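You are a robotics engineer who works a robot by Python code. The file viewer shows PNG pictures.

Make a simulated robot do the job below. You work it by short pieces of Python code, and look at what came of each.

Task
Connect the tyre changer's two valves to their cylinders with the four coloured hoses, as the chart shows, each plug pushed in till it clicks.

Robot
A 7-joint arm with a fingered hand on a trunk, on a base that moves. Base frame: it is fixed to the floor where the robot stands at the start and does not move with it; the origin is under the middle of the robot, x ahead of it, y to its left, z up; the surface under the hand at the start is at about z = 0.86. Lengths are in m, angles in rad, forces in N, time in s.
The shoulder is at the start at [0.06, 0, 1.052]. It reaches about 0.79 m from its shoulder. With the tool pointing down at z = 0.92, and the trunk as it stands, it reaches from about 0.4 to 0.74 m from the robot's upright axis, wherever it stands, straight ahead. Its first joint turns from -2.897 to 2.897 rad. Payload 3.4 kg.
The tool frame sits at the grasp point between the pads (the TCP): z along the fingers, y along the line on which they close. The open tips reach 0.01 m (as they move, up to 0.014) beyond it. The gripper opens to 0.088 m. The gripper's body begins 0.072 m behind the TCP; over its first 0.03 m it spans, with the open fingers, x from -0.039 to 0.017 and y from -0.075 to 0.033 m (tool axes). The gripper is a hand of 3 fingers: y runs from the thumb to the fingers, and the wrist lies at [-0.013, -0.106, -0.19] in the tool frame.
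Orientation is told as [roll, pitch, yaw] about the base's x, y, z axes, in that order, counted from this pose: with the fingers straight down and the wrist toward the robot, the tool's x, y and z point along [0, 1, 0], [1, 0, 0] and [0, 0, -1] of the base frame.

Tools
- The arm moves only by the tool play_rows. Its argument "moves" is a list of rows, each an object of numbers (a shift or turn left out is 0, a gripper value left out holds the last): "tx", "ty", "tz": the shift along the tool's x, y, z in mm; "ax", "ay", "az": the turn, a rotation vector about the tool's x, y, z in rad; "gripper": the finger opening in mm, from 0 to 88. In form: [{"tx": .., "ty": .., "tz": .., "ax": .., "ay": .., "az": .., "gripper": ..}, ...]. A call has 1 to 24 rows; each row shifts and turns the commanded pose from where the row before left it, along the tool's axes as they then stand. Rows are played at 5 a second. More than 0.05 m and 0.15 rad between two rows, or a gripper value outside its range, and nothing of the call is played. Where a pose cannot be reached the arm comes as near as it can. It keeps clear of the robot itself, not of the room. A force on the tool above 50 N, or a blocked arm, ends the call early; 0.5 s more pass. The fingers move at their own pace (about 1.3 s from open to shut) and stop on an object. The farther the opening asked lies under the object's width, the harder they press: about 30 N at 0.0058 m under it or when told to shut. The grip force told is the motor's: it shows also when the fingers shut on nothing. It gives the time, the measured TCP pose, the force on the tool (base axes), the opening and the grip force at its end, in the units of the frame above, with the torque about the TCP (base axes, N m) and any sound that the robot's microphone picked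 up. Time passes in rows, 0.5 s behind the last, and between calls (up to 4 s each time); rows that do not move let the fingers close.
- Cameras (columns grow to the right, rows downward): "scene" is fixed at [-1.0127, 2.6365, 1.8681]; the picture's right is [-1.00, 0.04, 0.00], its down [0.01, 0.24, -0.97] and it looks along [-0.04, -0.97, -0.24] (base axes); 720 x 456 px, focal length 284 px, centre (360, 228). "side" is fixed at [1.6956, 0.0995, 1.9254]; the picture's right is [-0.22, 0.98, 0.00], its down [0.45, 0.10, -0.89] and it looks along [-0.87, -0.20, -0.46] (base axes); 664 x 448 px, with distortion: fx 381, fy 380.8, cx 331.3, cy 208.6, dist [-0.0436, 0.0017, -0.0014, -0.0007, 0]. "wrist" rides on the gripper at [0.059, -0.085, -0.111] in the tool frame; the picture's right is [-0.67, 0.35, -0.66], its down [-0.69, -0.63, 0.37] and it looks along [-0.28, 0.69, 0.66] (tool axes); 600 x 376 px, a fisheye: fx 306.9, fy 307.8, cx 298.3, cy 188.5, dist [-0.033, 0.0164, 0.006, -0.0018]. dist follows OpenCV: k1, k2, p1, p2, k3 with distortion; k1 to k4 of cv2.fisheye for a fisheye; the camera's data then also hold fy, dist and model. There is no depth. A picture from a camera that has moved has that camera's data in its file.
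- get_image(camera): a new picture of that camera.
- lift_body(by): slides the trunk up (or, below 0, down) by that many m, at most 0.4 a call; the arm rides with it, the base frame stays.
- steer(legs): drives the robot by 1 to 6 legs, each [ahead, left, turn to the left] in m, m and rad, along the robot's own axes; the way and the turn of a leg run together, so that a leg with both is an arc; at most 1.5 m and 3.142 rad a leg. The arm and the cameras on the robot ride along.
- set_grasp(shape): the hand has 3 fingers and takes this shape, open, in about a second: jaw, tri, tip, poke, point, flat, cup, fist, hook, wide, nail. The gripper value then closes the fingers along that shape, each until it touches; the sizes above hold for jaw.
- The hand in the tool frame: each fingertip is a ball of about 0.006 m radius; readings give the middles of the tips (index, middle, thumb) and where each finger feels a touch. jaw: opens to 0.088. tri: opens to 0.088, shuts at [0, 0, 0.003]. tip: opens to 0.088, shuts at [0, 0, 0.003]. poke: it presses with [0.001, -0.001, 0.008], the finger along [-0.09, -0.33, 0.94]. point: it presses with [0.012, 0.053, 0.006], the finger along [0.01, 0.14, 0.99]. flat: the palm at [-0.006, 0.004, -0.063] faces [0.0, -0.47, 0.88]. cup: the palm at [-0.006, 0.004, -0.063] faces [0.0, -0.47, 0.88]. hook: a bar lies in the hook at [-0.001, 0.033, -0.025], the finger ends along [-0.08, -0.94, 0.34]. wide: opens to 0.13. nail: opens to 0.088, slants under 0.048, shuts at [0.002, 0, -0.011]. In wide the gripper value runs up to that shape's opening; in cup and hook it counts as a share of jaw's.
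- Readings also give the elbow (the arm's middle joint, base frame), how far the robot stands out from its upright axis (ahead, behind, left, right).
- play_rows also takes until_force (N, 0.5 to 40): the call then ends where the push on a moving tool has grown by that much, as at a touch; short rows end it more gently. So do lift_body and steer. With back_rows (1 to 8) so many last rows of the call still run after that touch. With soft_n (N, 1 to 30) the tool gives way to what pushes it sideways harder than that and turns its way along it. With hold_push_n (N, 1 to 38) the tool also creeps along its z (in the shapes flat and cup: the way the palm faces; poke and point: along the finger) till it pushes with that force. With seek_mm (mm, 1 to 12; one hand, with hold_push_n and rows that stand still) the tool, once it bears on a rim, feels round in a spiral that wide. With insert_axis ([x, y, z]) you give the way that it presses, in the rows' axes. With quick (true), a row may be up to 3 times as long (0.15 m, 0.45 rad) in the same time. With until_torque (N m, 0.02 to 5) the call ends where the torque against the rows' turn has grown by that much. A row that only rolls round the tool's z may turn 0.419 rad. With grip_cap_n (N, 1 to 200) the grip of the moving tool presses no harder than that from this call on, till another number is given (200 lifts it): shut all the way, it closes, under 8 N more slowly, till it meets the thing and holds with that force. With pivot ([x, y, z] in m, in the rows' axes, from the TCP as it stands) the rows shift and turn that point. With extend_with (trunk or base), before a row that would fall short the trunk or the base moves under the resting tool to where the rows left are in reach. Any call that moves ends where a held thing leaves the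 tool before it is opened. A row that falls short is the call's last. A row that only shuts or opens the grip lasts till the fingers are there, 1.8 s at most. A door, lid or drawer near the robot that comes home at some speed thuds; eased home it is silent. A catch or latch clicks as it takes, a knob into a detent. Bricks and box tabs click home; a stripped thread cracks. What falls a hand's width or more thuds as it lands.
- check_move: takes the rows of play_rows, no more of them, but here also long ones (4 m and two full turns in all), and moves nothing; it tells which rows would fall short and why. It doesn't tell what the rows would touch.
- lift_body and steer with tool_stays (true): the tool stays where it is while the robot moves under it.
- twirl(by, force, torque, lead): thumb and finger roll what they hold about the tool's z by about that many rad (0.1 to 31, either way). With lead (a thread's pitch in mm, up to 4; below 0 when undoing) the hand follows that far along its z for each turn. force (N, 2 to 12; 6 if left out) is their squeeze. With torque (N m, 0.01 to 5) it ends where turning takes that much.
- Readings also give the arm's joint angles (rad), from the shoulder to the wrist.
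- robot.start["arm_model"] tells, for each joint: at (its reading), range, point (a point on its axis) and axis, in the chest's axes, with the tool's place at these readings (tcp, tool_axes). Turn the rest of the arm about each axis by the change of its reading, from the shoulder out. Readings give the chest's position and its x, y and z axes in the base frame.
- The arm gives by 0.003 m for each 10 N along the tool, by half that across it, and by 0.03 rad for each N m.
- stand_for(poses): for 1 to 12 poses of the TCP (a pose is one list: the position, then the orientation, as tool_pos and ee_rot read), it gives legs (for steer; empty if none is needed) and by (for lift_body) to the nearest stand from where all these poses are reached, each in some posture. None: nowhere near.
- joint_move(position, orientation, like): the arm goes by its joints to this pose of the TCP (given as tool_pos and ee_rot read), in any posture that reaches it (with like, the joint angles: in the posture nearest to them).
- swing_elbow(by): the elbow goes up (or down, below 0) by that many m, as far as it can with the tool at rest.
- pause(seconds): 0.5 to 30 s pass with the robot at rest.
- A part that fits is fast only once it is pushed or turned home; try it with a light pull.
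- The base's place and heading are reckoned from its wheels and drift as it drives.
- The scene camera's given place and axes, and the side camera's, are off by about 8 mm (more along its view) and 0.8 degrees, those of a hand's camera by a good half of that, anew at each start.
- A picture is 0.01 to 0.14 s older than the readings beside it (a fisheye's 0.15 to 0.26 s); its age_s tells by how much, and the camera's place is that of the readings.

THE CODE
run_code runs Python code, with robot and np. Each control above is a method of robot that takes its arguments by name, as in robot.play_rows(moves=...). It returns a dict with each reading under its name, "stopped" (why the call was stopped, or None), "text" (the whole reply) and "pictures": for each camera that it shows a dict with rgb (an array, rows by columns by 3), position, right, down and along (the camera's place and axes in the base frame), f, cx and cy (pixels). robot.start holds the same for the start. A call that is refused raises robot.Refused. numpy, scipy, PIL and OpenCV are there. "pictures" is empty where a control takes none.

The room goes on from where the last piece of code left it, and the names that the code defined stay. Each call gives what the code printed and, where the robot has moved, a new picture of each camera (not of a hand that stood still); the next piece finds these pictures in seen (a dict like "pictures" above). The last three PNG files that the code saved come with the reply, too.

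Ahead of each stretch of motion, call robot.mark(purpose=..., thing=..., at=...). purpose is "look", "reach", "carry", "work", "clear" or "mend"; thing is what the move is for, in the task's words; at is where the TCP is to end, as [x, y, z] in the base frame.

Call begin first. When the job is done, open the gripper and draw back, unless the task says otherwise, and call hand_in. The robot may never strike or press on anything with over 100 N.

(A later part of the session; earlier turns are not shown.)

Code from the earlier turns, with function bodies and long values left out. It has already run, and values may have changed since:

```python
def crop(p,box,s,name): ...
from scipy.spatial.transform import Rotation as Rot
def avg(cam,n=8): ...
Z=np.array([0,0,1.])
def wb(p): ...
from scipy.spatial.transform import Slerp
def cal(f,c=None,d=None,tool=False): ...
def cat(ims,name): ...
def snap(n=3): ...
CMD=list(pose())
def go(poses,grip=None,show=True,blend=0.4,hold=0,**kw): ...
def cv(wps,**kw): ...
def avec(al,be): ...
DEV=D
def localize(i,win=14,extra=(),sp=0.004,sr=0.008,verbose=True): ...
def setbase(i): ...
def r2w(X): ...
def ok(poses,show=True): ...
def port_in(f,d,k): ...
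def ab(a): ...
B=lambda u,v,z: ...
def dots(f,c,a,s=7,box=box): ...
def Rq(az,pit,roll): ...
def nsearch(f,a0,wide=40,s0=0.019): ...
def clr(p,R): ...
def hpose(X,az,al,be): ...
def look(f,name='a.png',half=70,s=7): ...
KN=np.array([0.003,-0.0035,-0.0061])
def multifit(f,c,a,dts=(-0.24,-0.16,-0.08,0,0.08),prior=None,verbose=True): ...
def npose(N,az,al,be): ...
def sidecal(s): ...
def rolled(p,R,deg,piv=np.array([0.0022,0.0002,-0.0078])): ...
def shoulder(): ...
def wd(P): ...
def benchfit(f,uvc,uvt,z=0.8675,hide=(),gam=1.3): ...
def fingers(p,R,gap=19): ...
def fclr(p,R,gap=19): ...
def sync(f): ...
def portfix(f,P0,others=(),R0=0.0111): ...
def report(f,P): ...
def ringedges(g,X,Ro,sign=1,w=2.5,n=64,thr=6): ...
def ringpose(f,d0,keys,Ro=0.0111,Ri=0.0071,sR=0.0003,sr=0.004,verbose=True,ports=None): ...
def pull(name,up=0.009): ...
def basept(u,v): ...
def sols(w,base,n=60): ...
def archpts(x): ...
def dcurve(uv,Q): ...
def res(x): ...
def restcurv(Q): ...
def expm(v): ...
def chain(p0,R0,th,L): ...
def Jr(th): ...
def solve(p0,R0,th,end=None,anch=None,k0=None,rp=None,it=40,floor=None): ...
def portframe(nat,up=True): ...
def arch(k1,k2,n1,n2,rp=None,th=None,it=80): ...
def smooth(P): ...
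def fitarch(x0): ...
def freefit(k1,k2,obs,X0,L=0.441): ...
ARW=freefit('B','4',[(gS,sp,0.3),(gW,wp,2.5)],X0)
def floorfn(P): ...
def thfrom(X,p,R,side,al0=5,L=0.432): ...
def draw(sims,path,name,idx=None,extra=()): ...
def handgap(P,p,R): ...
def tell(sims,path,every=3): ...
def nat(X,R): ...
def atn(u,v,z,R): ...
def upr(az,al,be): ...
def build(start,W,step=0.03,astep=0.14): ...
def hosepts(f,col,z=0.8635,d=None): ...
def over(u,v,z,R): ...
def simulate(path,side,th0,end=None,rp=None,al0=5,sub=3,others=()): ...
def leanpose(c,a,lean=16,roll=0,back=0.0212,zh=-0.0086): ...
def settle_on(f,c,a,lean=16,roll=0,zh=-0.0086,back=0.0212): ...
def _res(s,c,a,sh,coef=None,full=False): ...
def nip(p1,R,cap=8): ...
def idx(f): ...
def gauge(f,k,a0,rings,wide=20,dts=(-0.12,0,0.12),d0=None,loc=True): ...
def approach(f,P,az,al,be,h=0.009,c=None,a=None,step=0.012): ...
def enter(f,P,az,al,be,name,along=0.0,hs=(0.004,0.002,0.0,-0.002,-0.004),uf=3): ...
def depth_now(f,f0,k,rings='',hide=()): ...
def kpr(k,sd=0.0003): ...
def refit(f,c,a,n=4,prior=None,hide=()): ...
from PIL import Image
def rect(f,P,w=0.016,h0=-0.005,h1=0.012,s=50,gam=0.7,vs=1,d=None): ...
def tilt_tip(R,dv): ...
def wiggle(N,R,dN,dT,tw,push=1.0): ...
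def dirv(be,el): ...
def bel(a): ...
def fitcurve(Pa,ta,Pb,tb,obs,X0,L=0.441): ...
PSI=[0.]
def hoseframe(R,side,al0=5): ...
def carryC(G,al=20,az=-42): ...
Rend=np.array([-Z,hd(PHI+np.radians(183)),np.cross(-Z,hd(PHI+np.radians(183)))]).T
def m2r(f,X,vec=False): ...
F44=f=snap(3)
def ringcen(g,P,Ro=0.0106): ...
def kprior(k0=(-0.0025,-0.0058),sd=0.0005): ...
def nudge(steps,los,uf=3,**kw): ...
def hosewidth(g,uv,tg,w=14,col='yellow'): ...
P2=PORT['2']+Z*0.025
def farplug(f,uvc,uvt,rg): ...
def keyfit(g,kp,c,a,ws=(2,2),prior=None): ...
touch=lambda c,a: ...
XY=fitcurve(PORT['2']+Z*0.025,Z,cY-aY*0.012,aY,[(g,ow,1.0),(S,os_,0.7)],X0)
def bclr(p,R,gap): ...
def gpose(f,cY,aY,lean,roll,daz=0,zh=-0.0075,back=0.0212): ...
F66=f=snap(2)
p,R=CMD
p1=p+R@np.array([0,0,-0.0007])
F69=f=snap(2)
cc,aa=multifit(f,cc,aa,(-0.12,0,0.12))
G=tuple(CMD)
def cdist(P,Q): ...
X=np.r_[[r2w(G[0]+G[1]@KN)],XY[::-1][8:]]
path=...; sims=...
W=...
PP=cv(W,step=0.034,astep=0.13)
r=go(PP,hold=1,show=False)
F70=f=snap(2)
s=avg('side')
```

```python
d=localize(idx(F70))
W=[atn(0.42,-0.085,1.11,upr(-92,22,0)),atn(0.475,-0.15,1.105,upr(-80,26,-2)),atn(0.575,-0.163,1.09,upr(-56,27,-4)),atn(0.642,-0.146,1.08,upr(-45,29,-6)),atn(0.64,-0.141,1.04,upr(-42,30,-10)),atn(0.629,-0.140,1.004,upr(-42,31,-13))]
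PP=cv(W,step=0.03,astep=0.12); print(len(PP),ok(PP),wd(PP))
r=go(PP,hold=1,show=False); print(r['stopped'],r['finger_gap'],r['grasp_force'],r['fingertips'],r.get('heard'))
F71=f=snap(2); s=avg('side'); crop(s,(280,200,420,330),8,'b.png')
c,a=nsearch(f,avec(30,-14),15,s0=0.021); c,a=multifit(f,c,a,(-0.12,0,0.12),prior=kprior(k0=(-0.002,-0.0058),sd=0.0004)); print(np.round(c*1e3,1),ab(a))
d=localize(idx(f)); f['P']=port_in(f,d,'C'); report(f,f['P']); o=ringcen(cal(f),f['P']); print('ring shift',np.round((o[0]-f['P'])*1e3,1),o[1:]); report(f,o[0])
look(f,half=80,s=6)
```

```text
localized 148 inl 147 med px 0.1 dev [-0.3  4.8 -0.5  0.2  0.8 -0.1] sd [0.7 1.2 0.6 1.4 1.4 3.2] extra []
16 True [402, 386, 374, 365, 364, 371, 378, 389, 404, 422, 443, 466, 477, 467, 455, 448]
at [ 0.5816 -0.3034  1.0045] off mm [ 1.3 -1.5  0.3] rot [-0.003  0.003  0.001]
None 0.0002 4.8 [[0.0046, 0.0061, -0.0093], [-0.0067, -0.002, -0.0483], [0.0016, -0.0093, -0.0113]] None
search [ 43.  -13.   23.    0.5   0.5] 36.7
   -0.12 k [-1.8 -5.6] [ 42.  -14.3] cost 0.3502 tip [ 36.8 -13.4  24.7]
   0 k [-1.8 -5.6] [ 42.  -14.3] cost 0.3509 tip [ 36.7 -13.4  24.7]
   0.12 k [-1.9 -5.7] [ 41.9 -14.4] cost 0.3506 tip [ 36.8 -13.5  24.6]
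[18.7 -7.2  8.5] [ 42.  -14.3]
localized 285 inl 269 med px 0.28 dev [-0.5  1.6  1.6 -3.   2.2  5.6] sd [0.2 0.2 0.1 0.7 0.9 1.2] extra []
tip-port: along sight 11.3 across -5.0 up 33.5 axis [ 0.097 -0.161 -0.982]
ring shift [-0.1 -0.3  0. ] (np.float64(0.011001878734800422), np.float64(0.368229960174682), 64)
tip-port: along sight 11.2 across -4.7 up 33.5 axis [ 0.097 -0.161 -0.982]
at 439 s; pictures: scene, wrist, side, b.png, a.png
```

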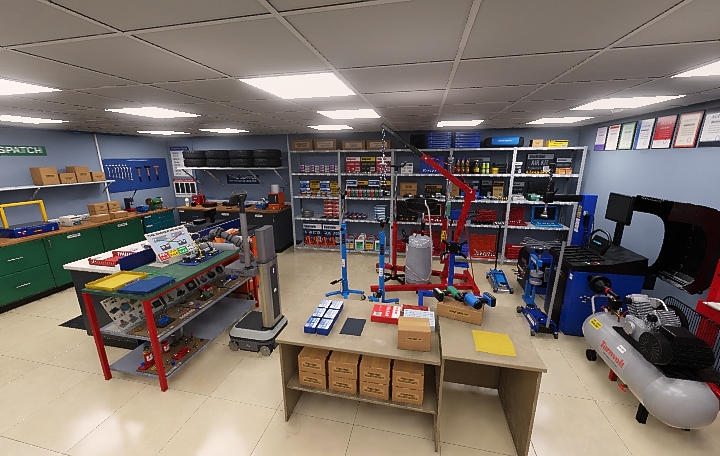

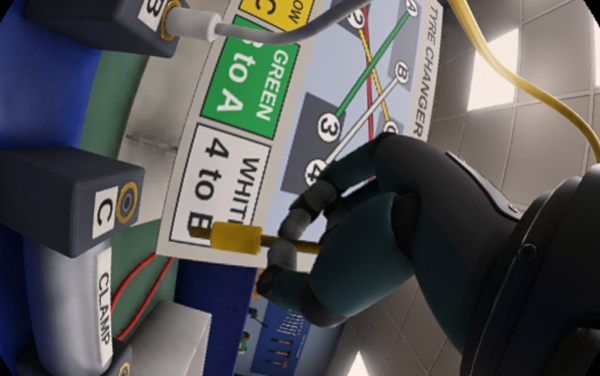

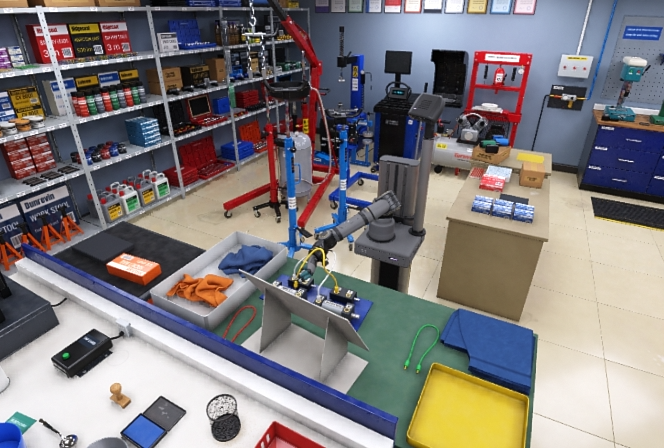

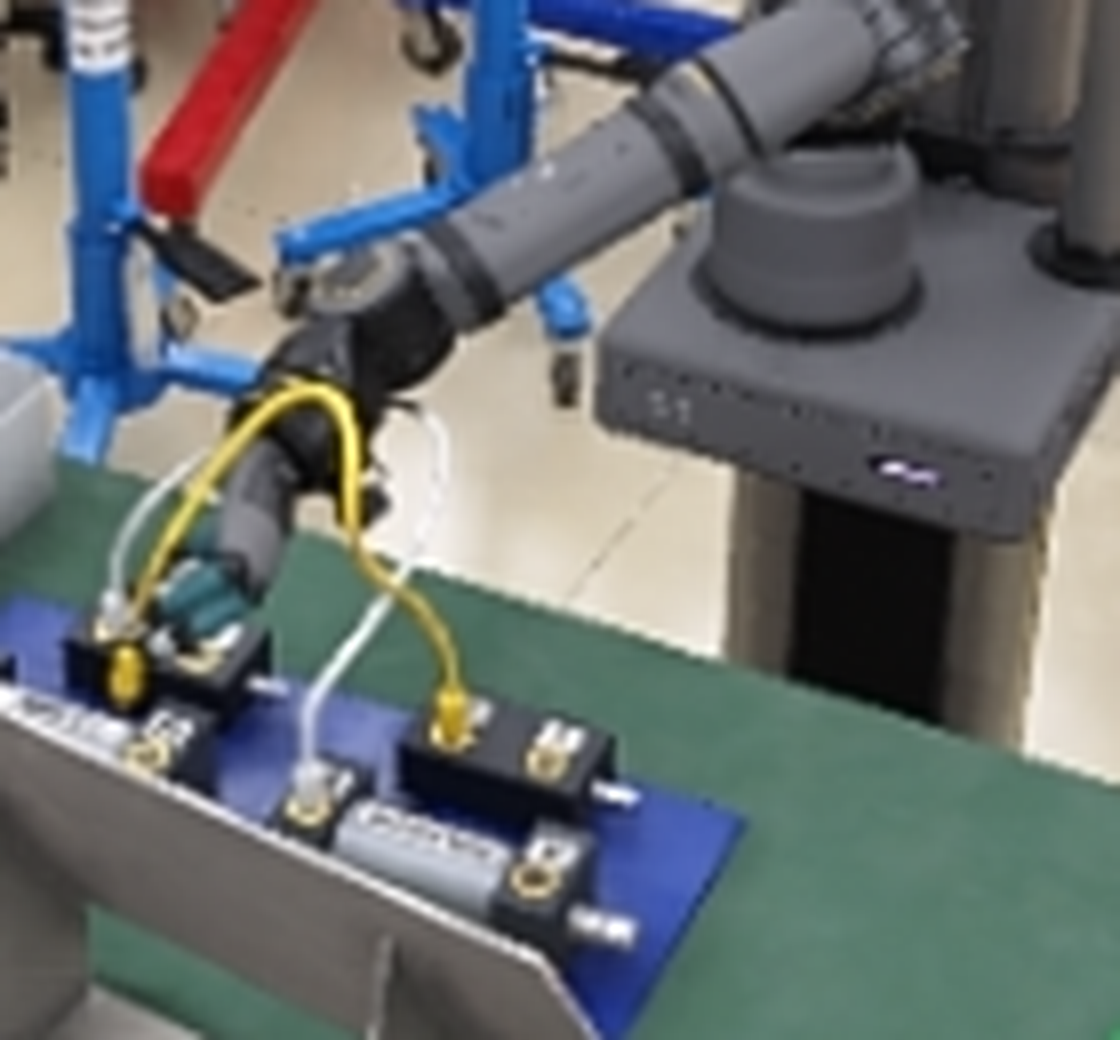

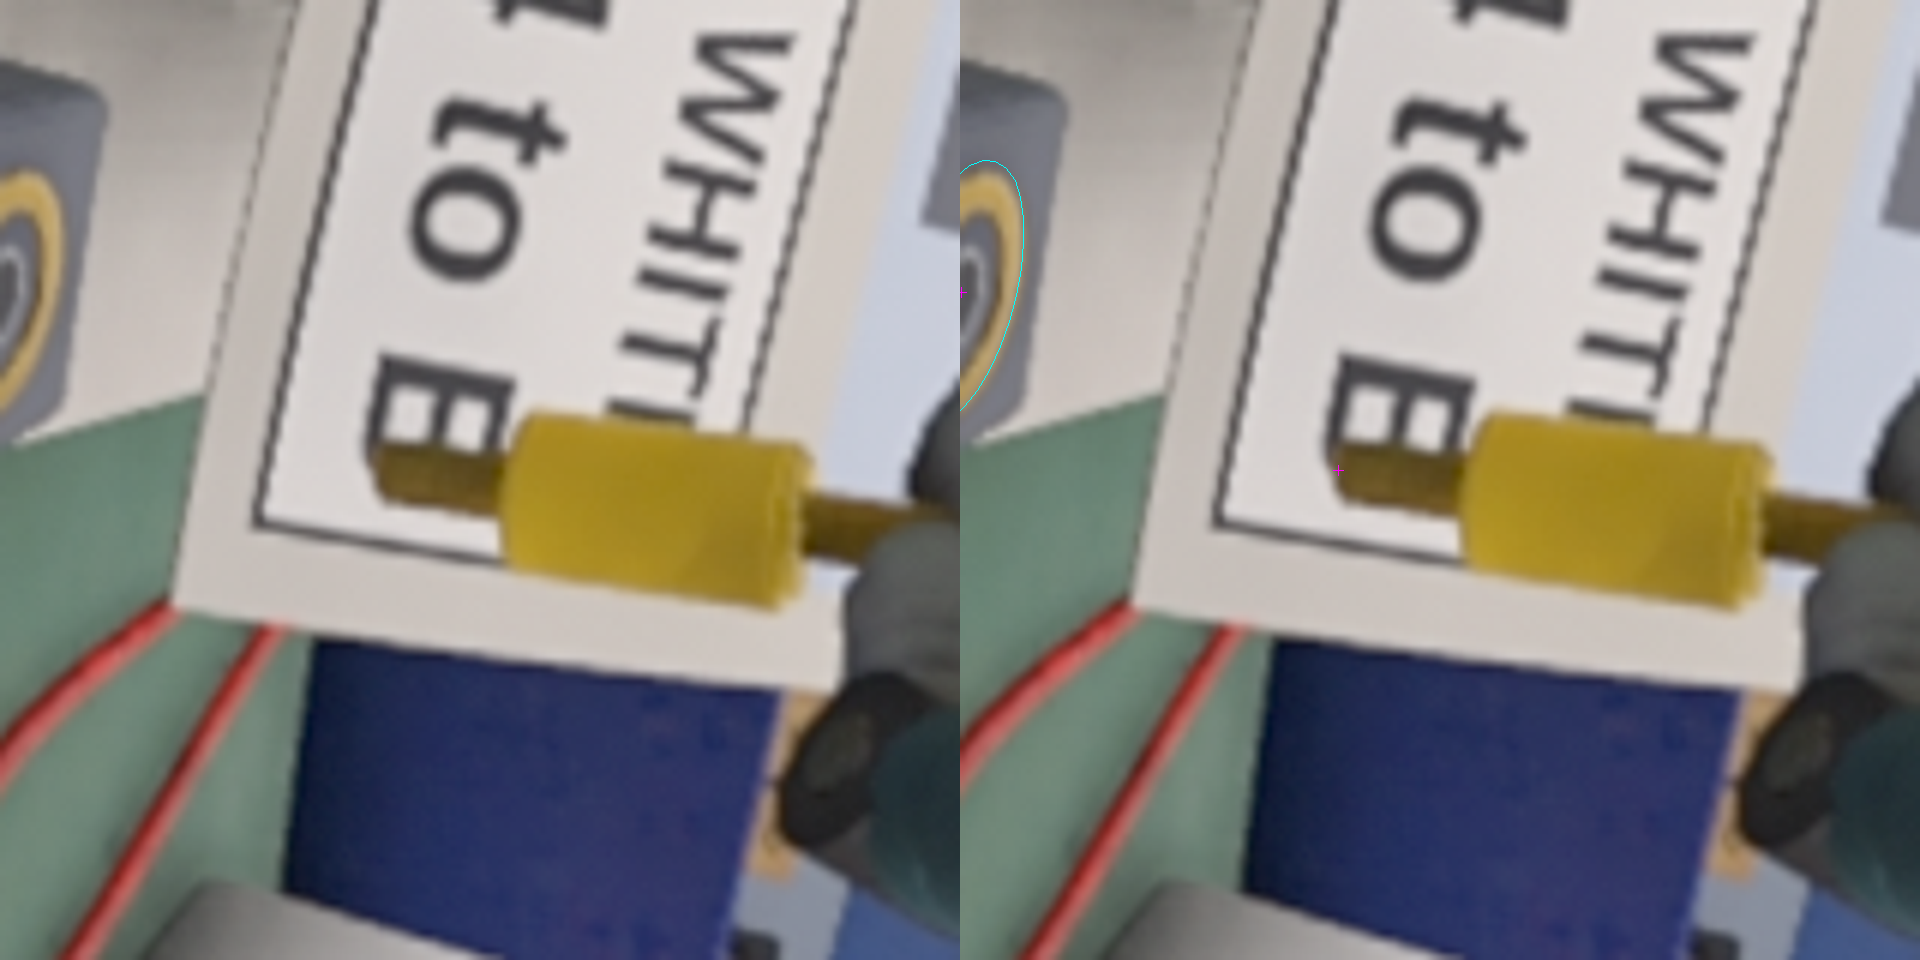

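```python
F71['P']=o[0]
F72=f=approach(F71,F71['P']-F71['los']*0.0015,-42,41,-14,h=0.009)
c,a=nsearch(f,avec(42,-14),9,s0=0.021); c,a=multifit(f,c,a,(-0.12,0,0.12),prior=kprior(k0=(-0.002,-0.0058),sd=0.0004)); print(np.round(c*1e3,1),ab(a))
d=localize(idx(f)); f['P']=port_in(f,d,'C'); report(f,f['P']); o=ringcen(cal(f),f['P']); print('ring shift',np.round((o[0]-f['P'])*1e3,1),o[1:]); report(f,o[0])
print('cam above port %.1f'%((cal(f)['position']-f['P'])[2]*1e3),'nails',np.round([(f['tp']+f['tR']@np.array([0.003,-0.0023,-0.0058])-o[0])@x*1e3 for x in (f['los'],np.cross(Z,f['los']),Z)],1))
Image.fromarray(rect(f,o[0],h0=-0.008,h1=0.056,s=20,w=0.02)).save('a.png')
```

```text
4 True [69, 63, 55, 50]
time_s: 439.9
contact_force: [0.2, -0.4, 0.2]
moment: [0.0, -0.02, -0.03]
finger_gap: 0.0002
grasp_force: 5.6
fingertips: [[0.0046, 0.0061, -0.0093], [-0.0067, -0.002, -0.0483], [0.0016, -0.0093, -0.0113]]
joint angles: [2.604, -0.946, 2.091, 1.58, -0.737, -0.599, 0.459]
elbow: [0.214, 0.0045, 1.1926]
at [ 0.5769 -0.2994  0.9814] off mm [1.4 1.1 1.6] rot [ 0.001 -0.004  0.   ]
search [ 44.  -12.   22.5   0.5   0.5] 36.8
   -0.12 k [-1.9 -5.9] [ 43.3 -12.6] cost 0.2874 tip [ 36.4 -12.2  25.5]
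   0 k [-1.9 -5.8] [ 42.9 -12.9] cost 0.2860 tip [ 36.5 -12.3  25.3]
   0.12 k [-1.8 -5.7] [ 40.8 -14.3] cost 0.3036 tip [ 37.2 -13.4  23.9]
[18.6 -6.8  8.7] [ 42.9 -12.9]
localized 258 inl 241 med px 0.29 dev [-0.9  1.  -0.4  0.7  2.1  6.8] sd [0.2 0.2 0.1 0.7 0.9 1.5] extra []
tip-port: along sight 0.2 across 1.6 up 8.7 axis [ 0.038 -0.013 -0.999]
ring shift [-0.  -0.4  0. ] (np.float64(0.01096603605286785), np.float64(0.44348084461973303), 64)
tip-port: along sight 0.0 across 2.0 up 8.7 axis [ 0.038 -0.013 -0.999]
cam above port 65.3 nails [-2.1  1.6 55.4]
at 440 s; pictures: scene, wrist, side, a.png
```

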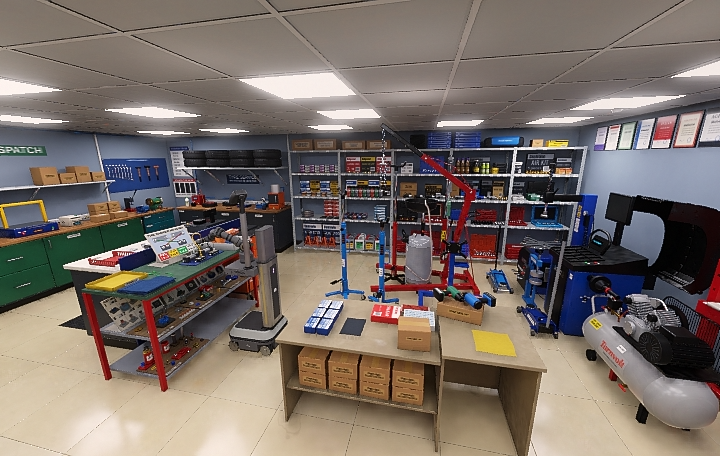

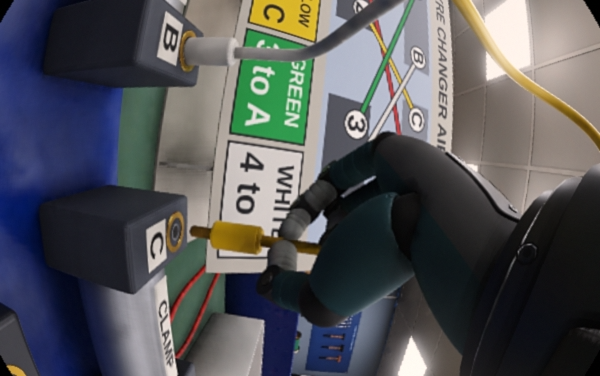

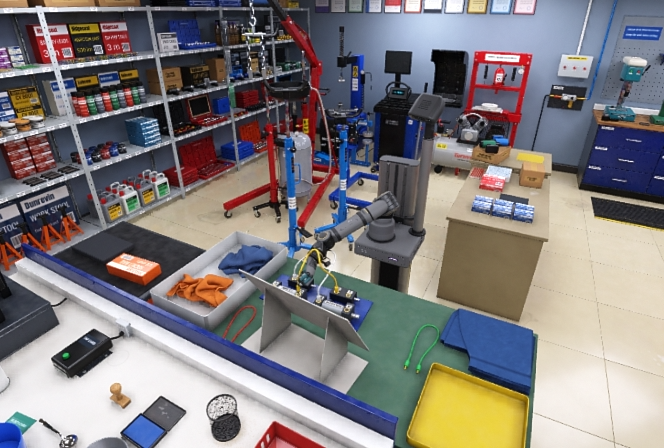

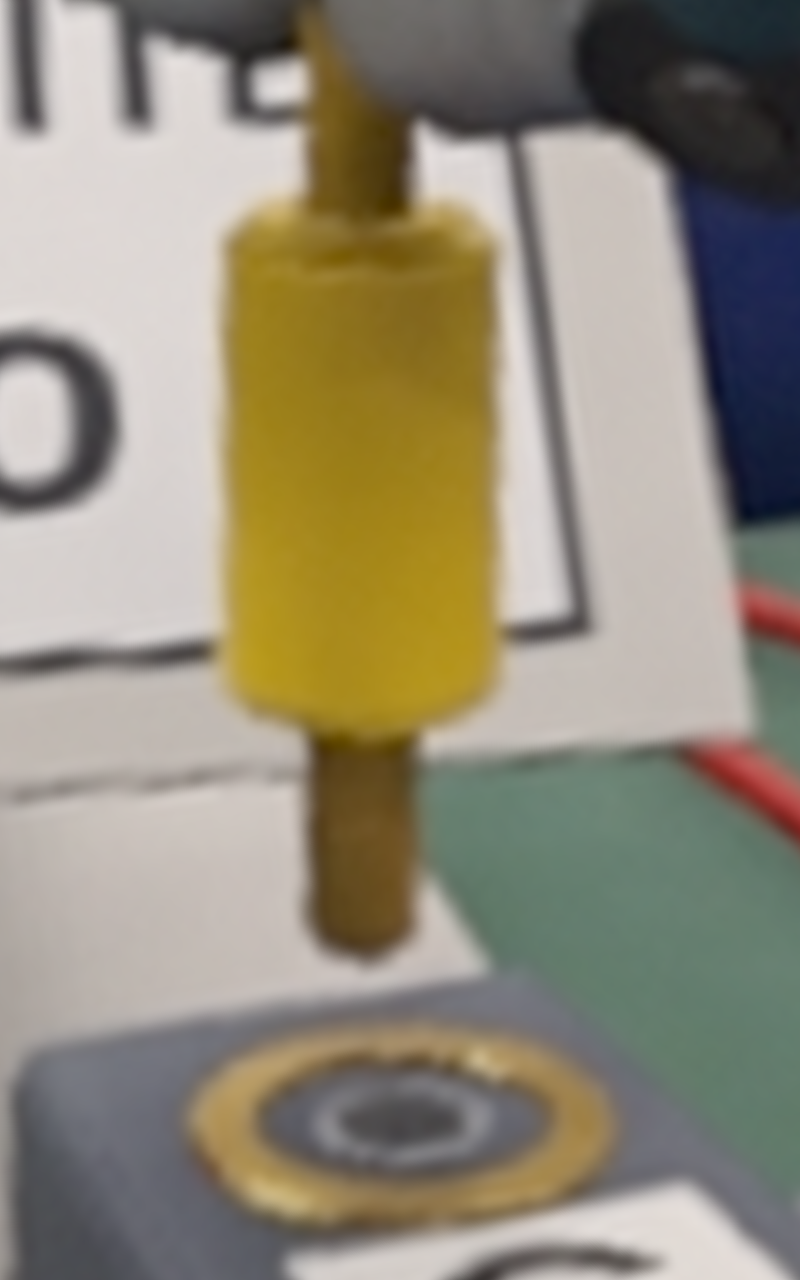

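```python
F72['P']=o[0]
F73=f=enter(F72,o[0],-42,42,-13,'yellow plug into port C',along=-1.0,hs=(0.005,0.0025,0.0005,-0.0015,-0.004))
d=localize(idx(f)); f['P']=port_in(f,d,'C')+(F72['P']-port_in(F72,DEV[idx(F72)],'C'))
cat([Image.fromarray(rect(F72,F72['P'],h0=-0.008,h1=0.052,s=20,w=0.016)),Image.fromarray(rect(f,f['P'],h0=-0.008,h1=0.052,s=20,w=0.016))],'a.png')
```

```text
clear (40, 'thumb', 'cCD') (31, 'thumb', 'cCD')
time_s: 441.5
contact_force: [-1.1, -0.1, 3.2]
moment: [0.01, 0.0, -0.04]
finger_gap: 0.0002
grasp_force: 5.1
fingertips: [[0.0046, 0.0061, -0.0093], [-0.0067, -0.002, -0.0483], [0.0016, -0.0093, -0.0113]]
joint angles: [2.595, -1.011, 2.047, 1.571, -0.75, -0.642, 0.527]
elbow: [0.2226, 0.0083, 1.1797]
at [ 0.5749 -0.2997  0.9673] off mm [-1.4  1.1 -1.2] rot [ 0.002 -0.001 -0.002]
localized 246 inl 227 med px 0.27 dev [-0.7  0.1  2.1  0.2  1.7  8. ] sd [0.3 0.2 0.1 0.7 0.9 1.5] extra []
at 442 s; pictures: scene, wrist, side, a.png
```

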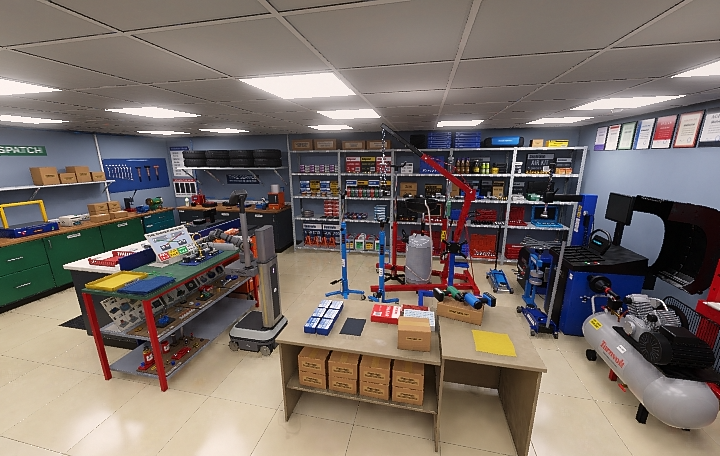

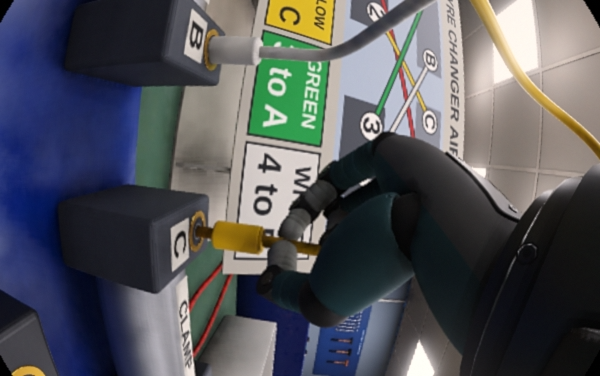

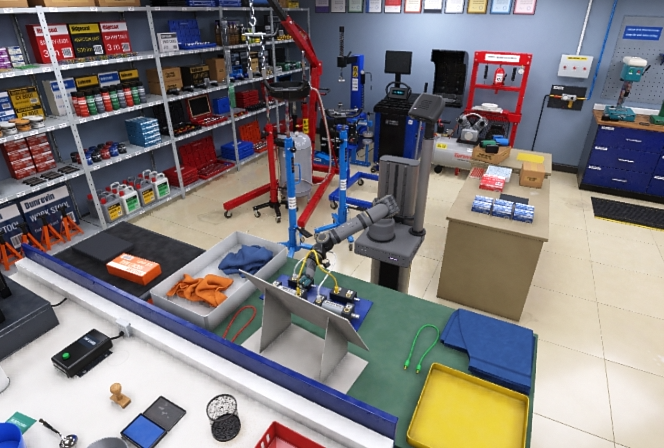

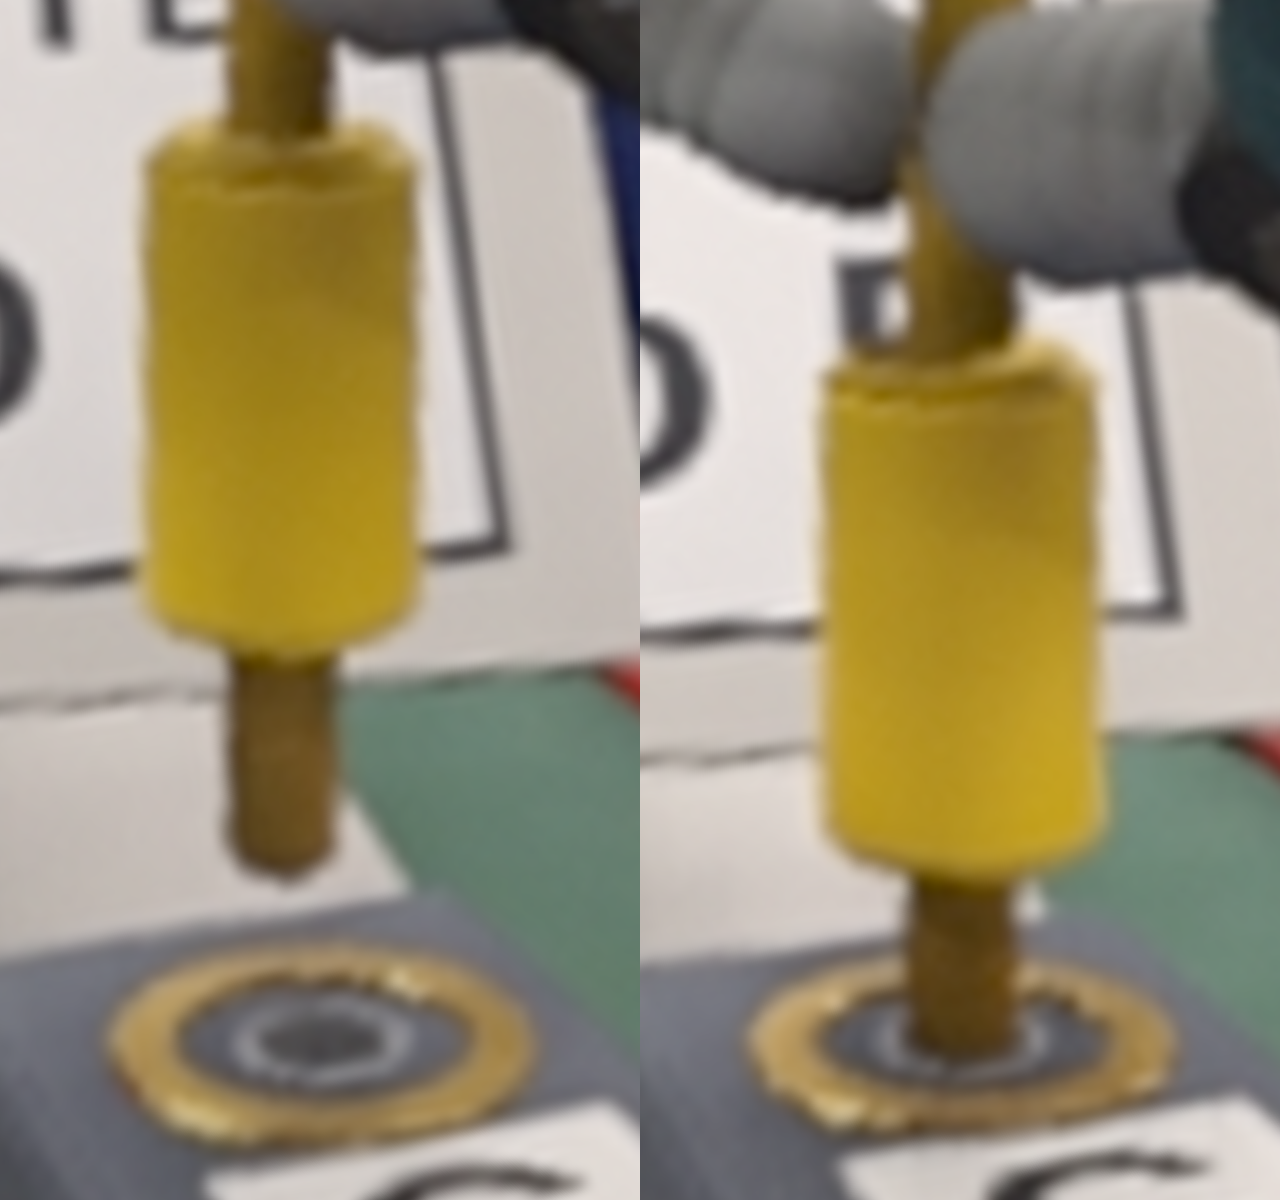

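```python
los=F72['los']; p,R=CMD; KK=np.array([0.003,-0.0023,-0.0058]); N0=p+R@KK; R1=upr(-42,28,-11); sl=Slerp([0,1],Rot.from_matrix([R,R1]))
PP=[]
for t,z in ((0.25,1.5),(0.55,4),(0.85,6.5),(1,9),(1,11.5),(1,14),(1,16)):
    Rn=sl(t).as_matrix(); PP.append((N0-Z*z*1e-3+los*0.0012*t-Rn@KK,Rn))
print(clr(*PP[-1]),ok(PP))
r=go(PP,until_force=14,hold=1,grip=0,grip_cap_n=8)
F74=f=snap(2); d=localize(idx(f)); f['P']=port_in(f,d,'C')
cat([Image.fromarray(rect(F73,F73['P'],h0=-0.008,h1=0.052,s=14,w=0.018)),Image.fromarray(rect(f,f['P'],h0=-0.008,h1=0.052,s=14,w=0.018))],'a.png')
```

```text
(20, 'thumb', 'cCD') True
time_s: 443.5
contact_force: [-2.7, 0.8, 14.7]
moment: [0.04, 0.06, 0.04]
finger_gap: 0.002
grasp_force: 7.8
fingertips: [[0.0025, 0.0065, -0.0096], [-0.0078, -0.0016, -0.0491], [0.0001, -0.0082, -0.0118]]
touch: [[0.0056, 0.0033, -0.0046], -, [0.0062, -0.0049, -0.0056]]
joint angles: [2.498, -1.189, 1.95, 1.649, -0.354, -0.747, 0.183]
elbow: [0.2357, 0.035, 1.1387]
at [ 0.5734 -0.2993  0.956 ] off mm [-4.1  2.   2. ] rot [ 0.004 -0.    -0.001]
localized 295 inl 276 med px 0.27 dev [0.1 0.5 2.6 0.2 1.7 6.5] sd [0.3 0.2 0.1 0.7 0.9 1.2] extra []
at 444 s; pictures: scene, wrist, side, a.png
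```

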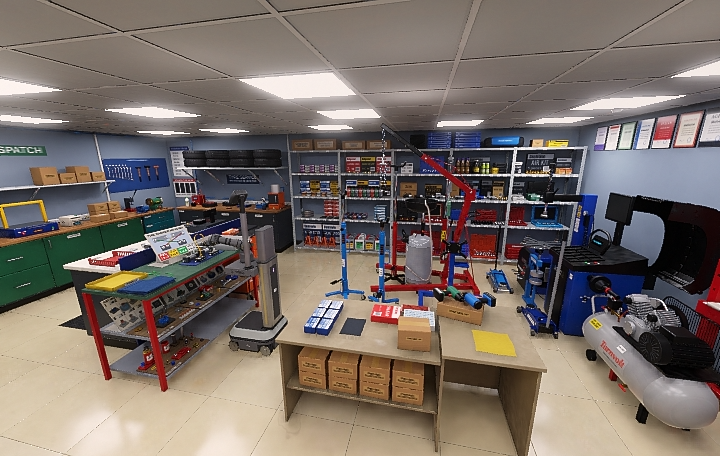

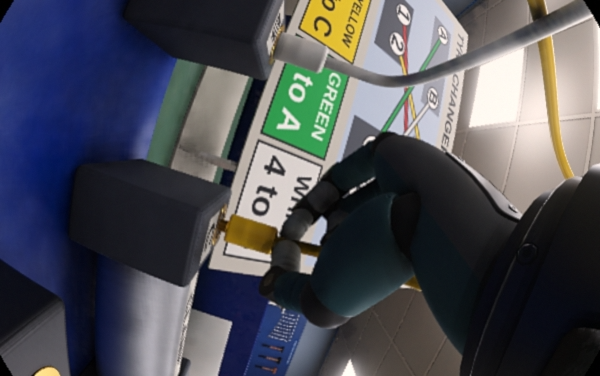

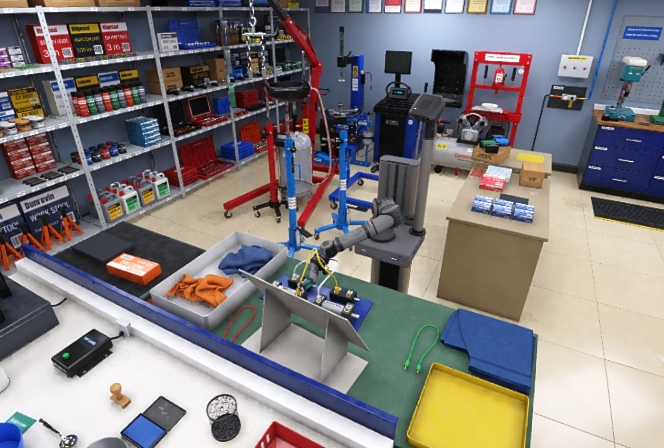

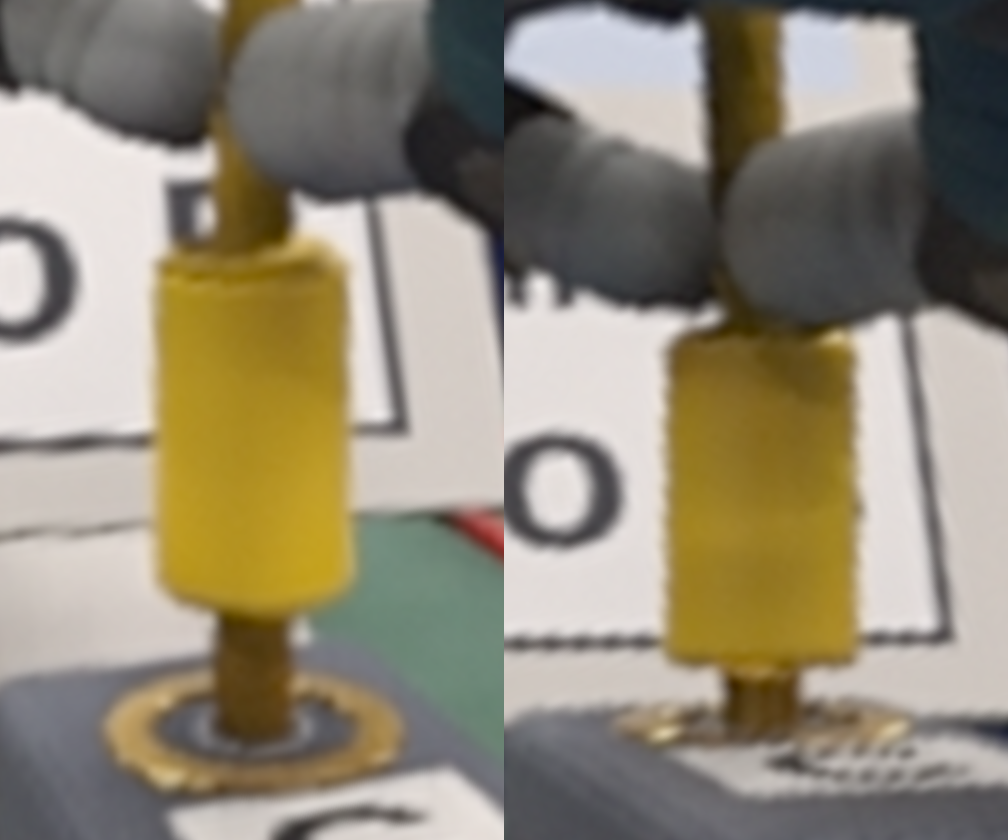

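```python
r=nudge([(-1.5,0,0),(-2.7,0,-0.8),(-2.7,0,-2.2),(-2.7,0,-3.5)],los,uf=6,hold=1)
F75=f=snap(2); d=localize(idx(f)); f['P']=port_in(f,d,'C')
cat([Image.fromarray(rect(F74,F74['P'],h0=-0.008,h1=0.052,s=14,w=0.018)),Image.fromarray(rect(f,f['P'],h0=-0.008,h1=0.052,s=14,w=0.018))],'a.png')
```

```text
time_s: 444.9
contact_force: [1.3, -0.9, 12.5]
moment: [0.09, 0.04, 0.02]
finger_gap: 0.0013
grasp_force: 8.2
fingertips: [[0.0025, 0.0065, -0.0096], [-0.0078, -0.0016, -0.0491], [0.0, -0.0079, -0.0122]]
joint angles: [2.491, -1.194, 1.951, 1.658, -0.342, -0.752, 0.176]
elbow: [0.2392, 0.0376, 1.1362]
heard: snap
at [ 0.573  -0.2986  0.955 ] off mm [-2.2  1.2  4.4] rot [ 0.002 -0.001 -0.   ]
localized 295 inl 271 med px 0.28 dev [-0.4  0.9  0.   1.5  3.4  6.2] sd [0.3 0.2 0.1 0.7 0.9 1.3] extra []
at 445 s; pictures: scene, wrist, side, a.png
```

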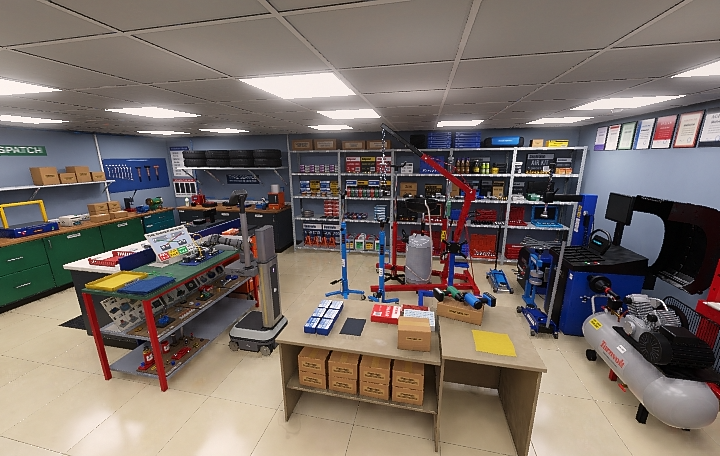

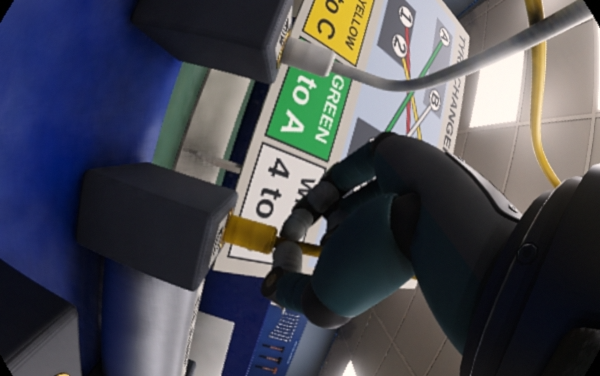

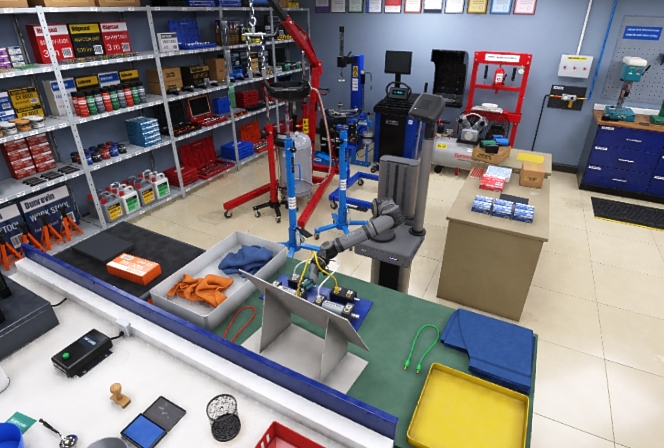

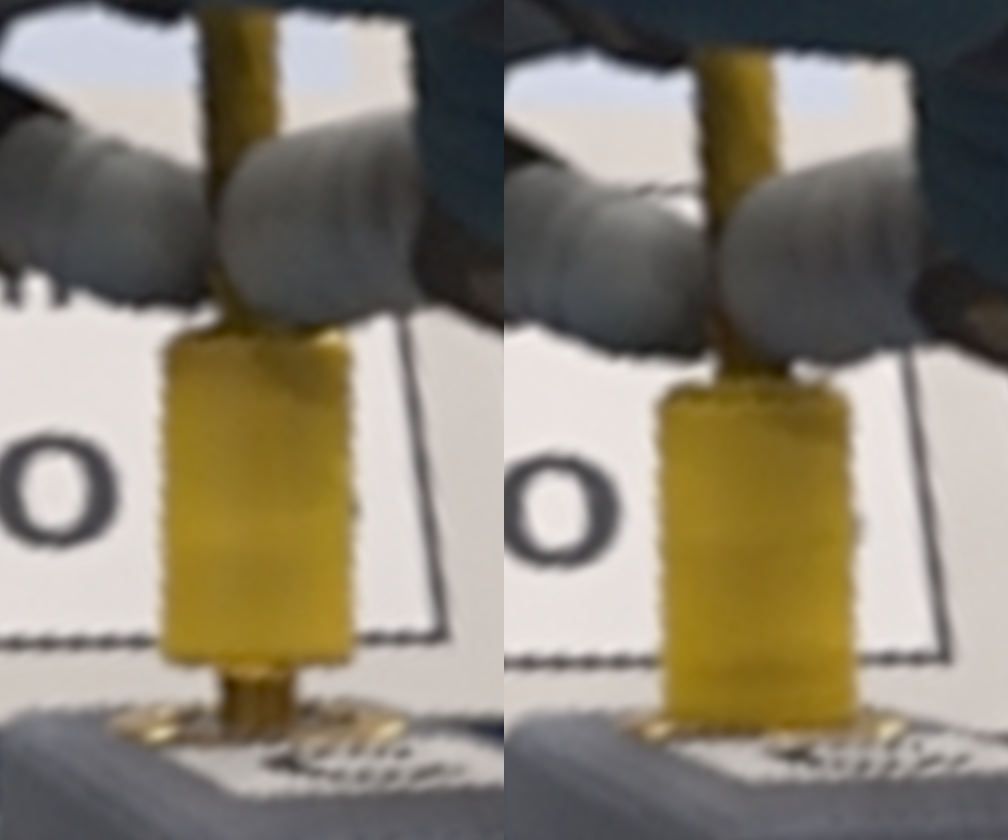

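```python
F76=f=pull('yellow plug in port C',up=0.011)
d=localize(idx(f)); f['P']=port_in(f,d,'C')
cat([Image.fromarray(rect(F75,F75['P'],h0=-0.008,h1=0.052,s=10,w=0.018)),Image.fromarray(rect(f,f['P'],h0=-0.008,h1=0.052,s=10,w=0.018))],'a.png')
s=avg('side'); crop(s,(280,230,360,310),15,'b.png')
sc=avg('scene'); crop(sc,(180,220,230,265),24,'c.png')
```

```text
time_s: 446.6
contact_force: [0.6, 1.2, -3.4]
mean force: [0.73, 0.54, -2.73]
moment: [0.0, -0.03, 0.02]
finger_gap: 0.0003
grasp_force: 8.2
fingertips: [[0.0028, 0.0052, -0.0105], [-0.0071, -0.0024, -0.0483], [0.0001, -0.0086, -0.0108]]
joint angles: [2.489, -1.176, 1.944, 1.662, -0.37, -0.747, 0.187]
elbow: [0.2338, 0.0356, 1.1411]
at [ 0.5742 -0.2992  0.9591] off mm [-1.1  0.6 -2.4] rot [ 0.004  0.006 -0.001]
localized 298 inl 278 med px 0.28 dev [-1.   0.6  1.   0.7  1.7  6.8] sd [0.3 0.2 0.1 0.7 0.9 1.2] extra []
at 447 s; pictures: scene, wrist, side, a.png, b.png, c.png
```

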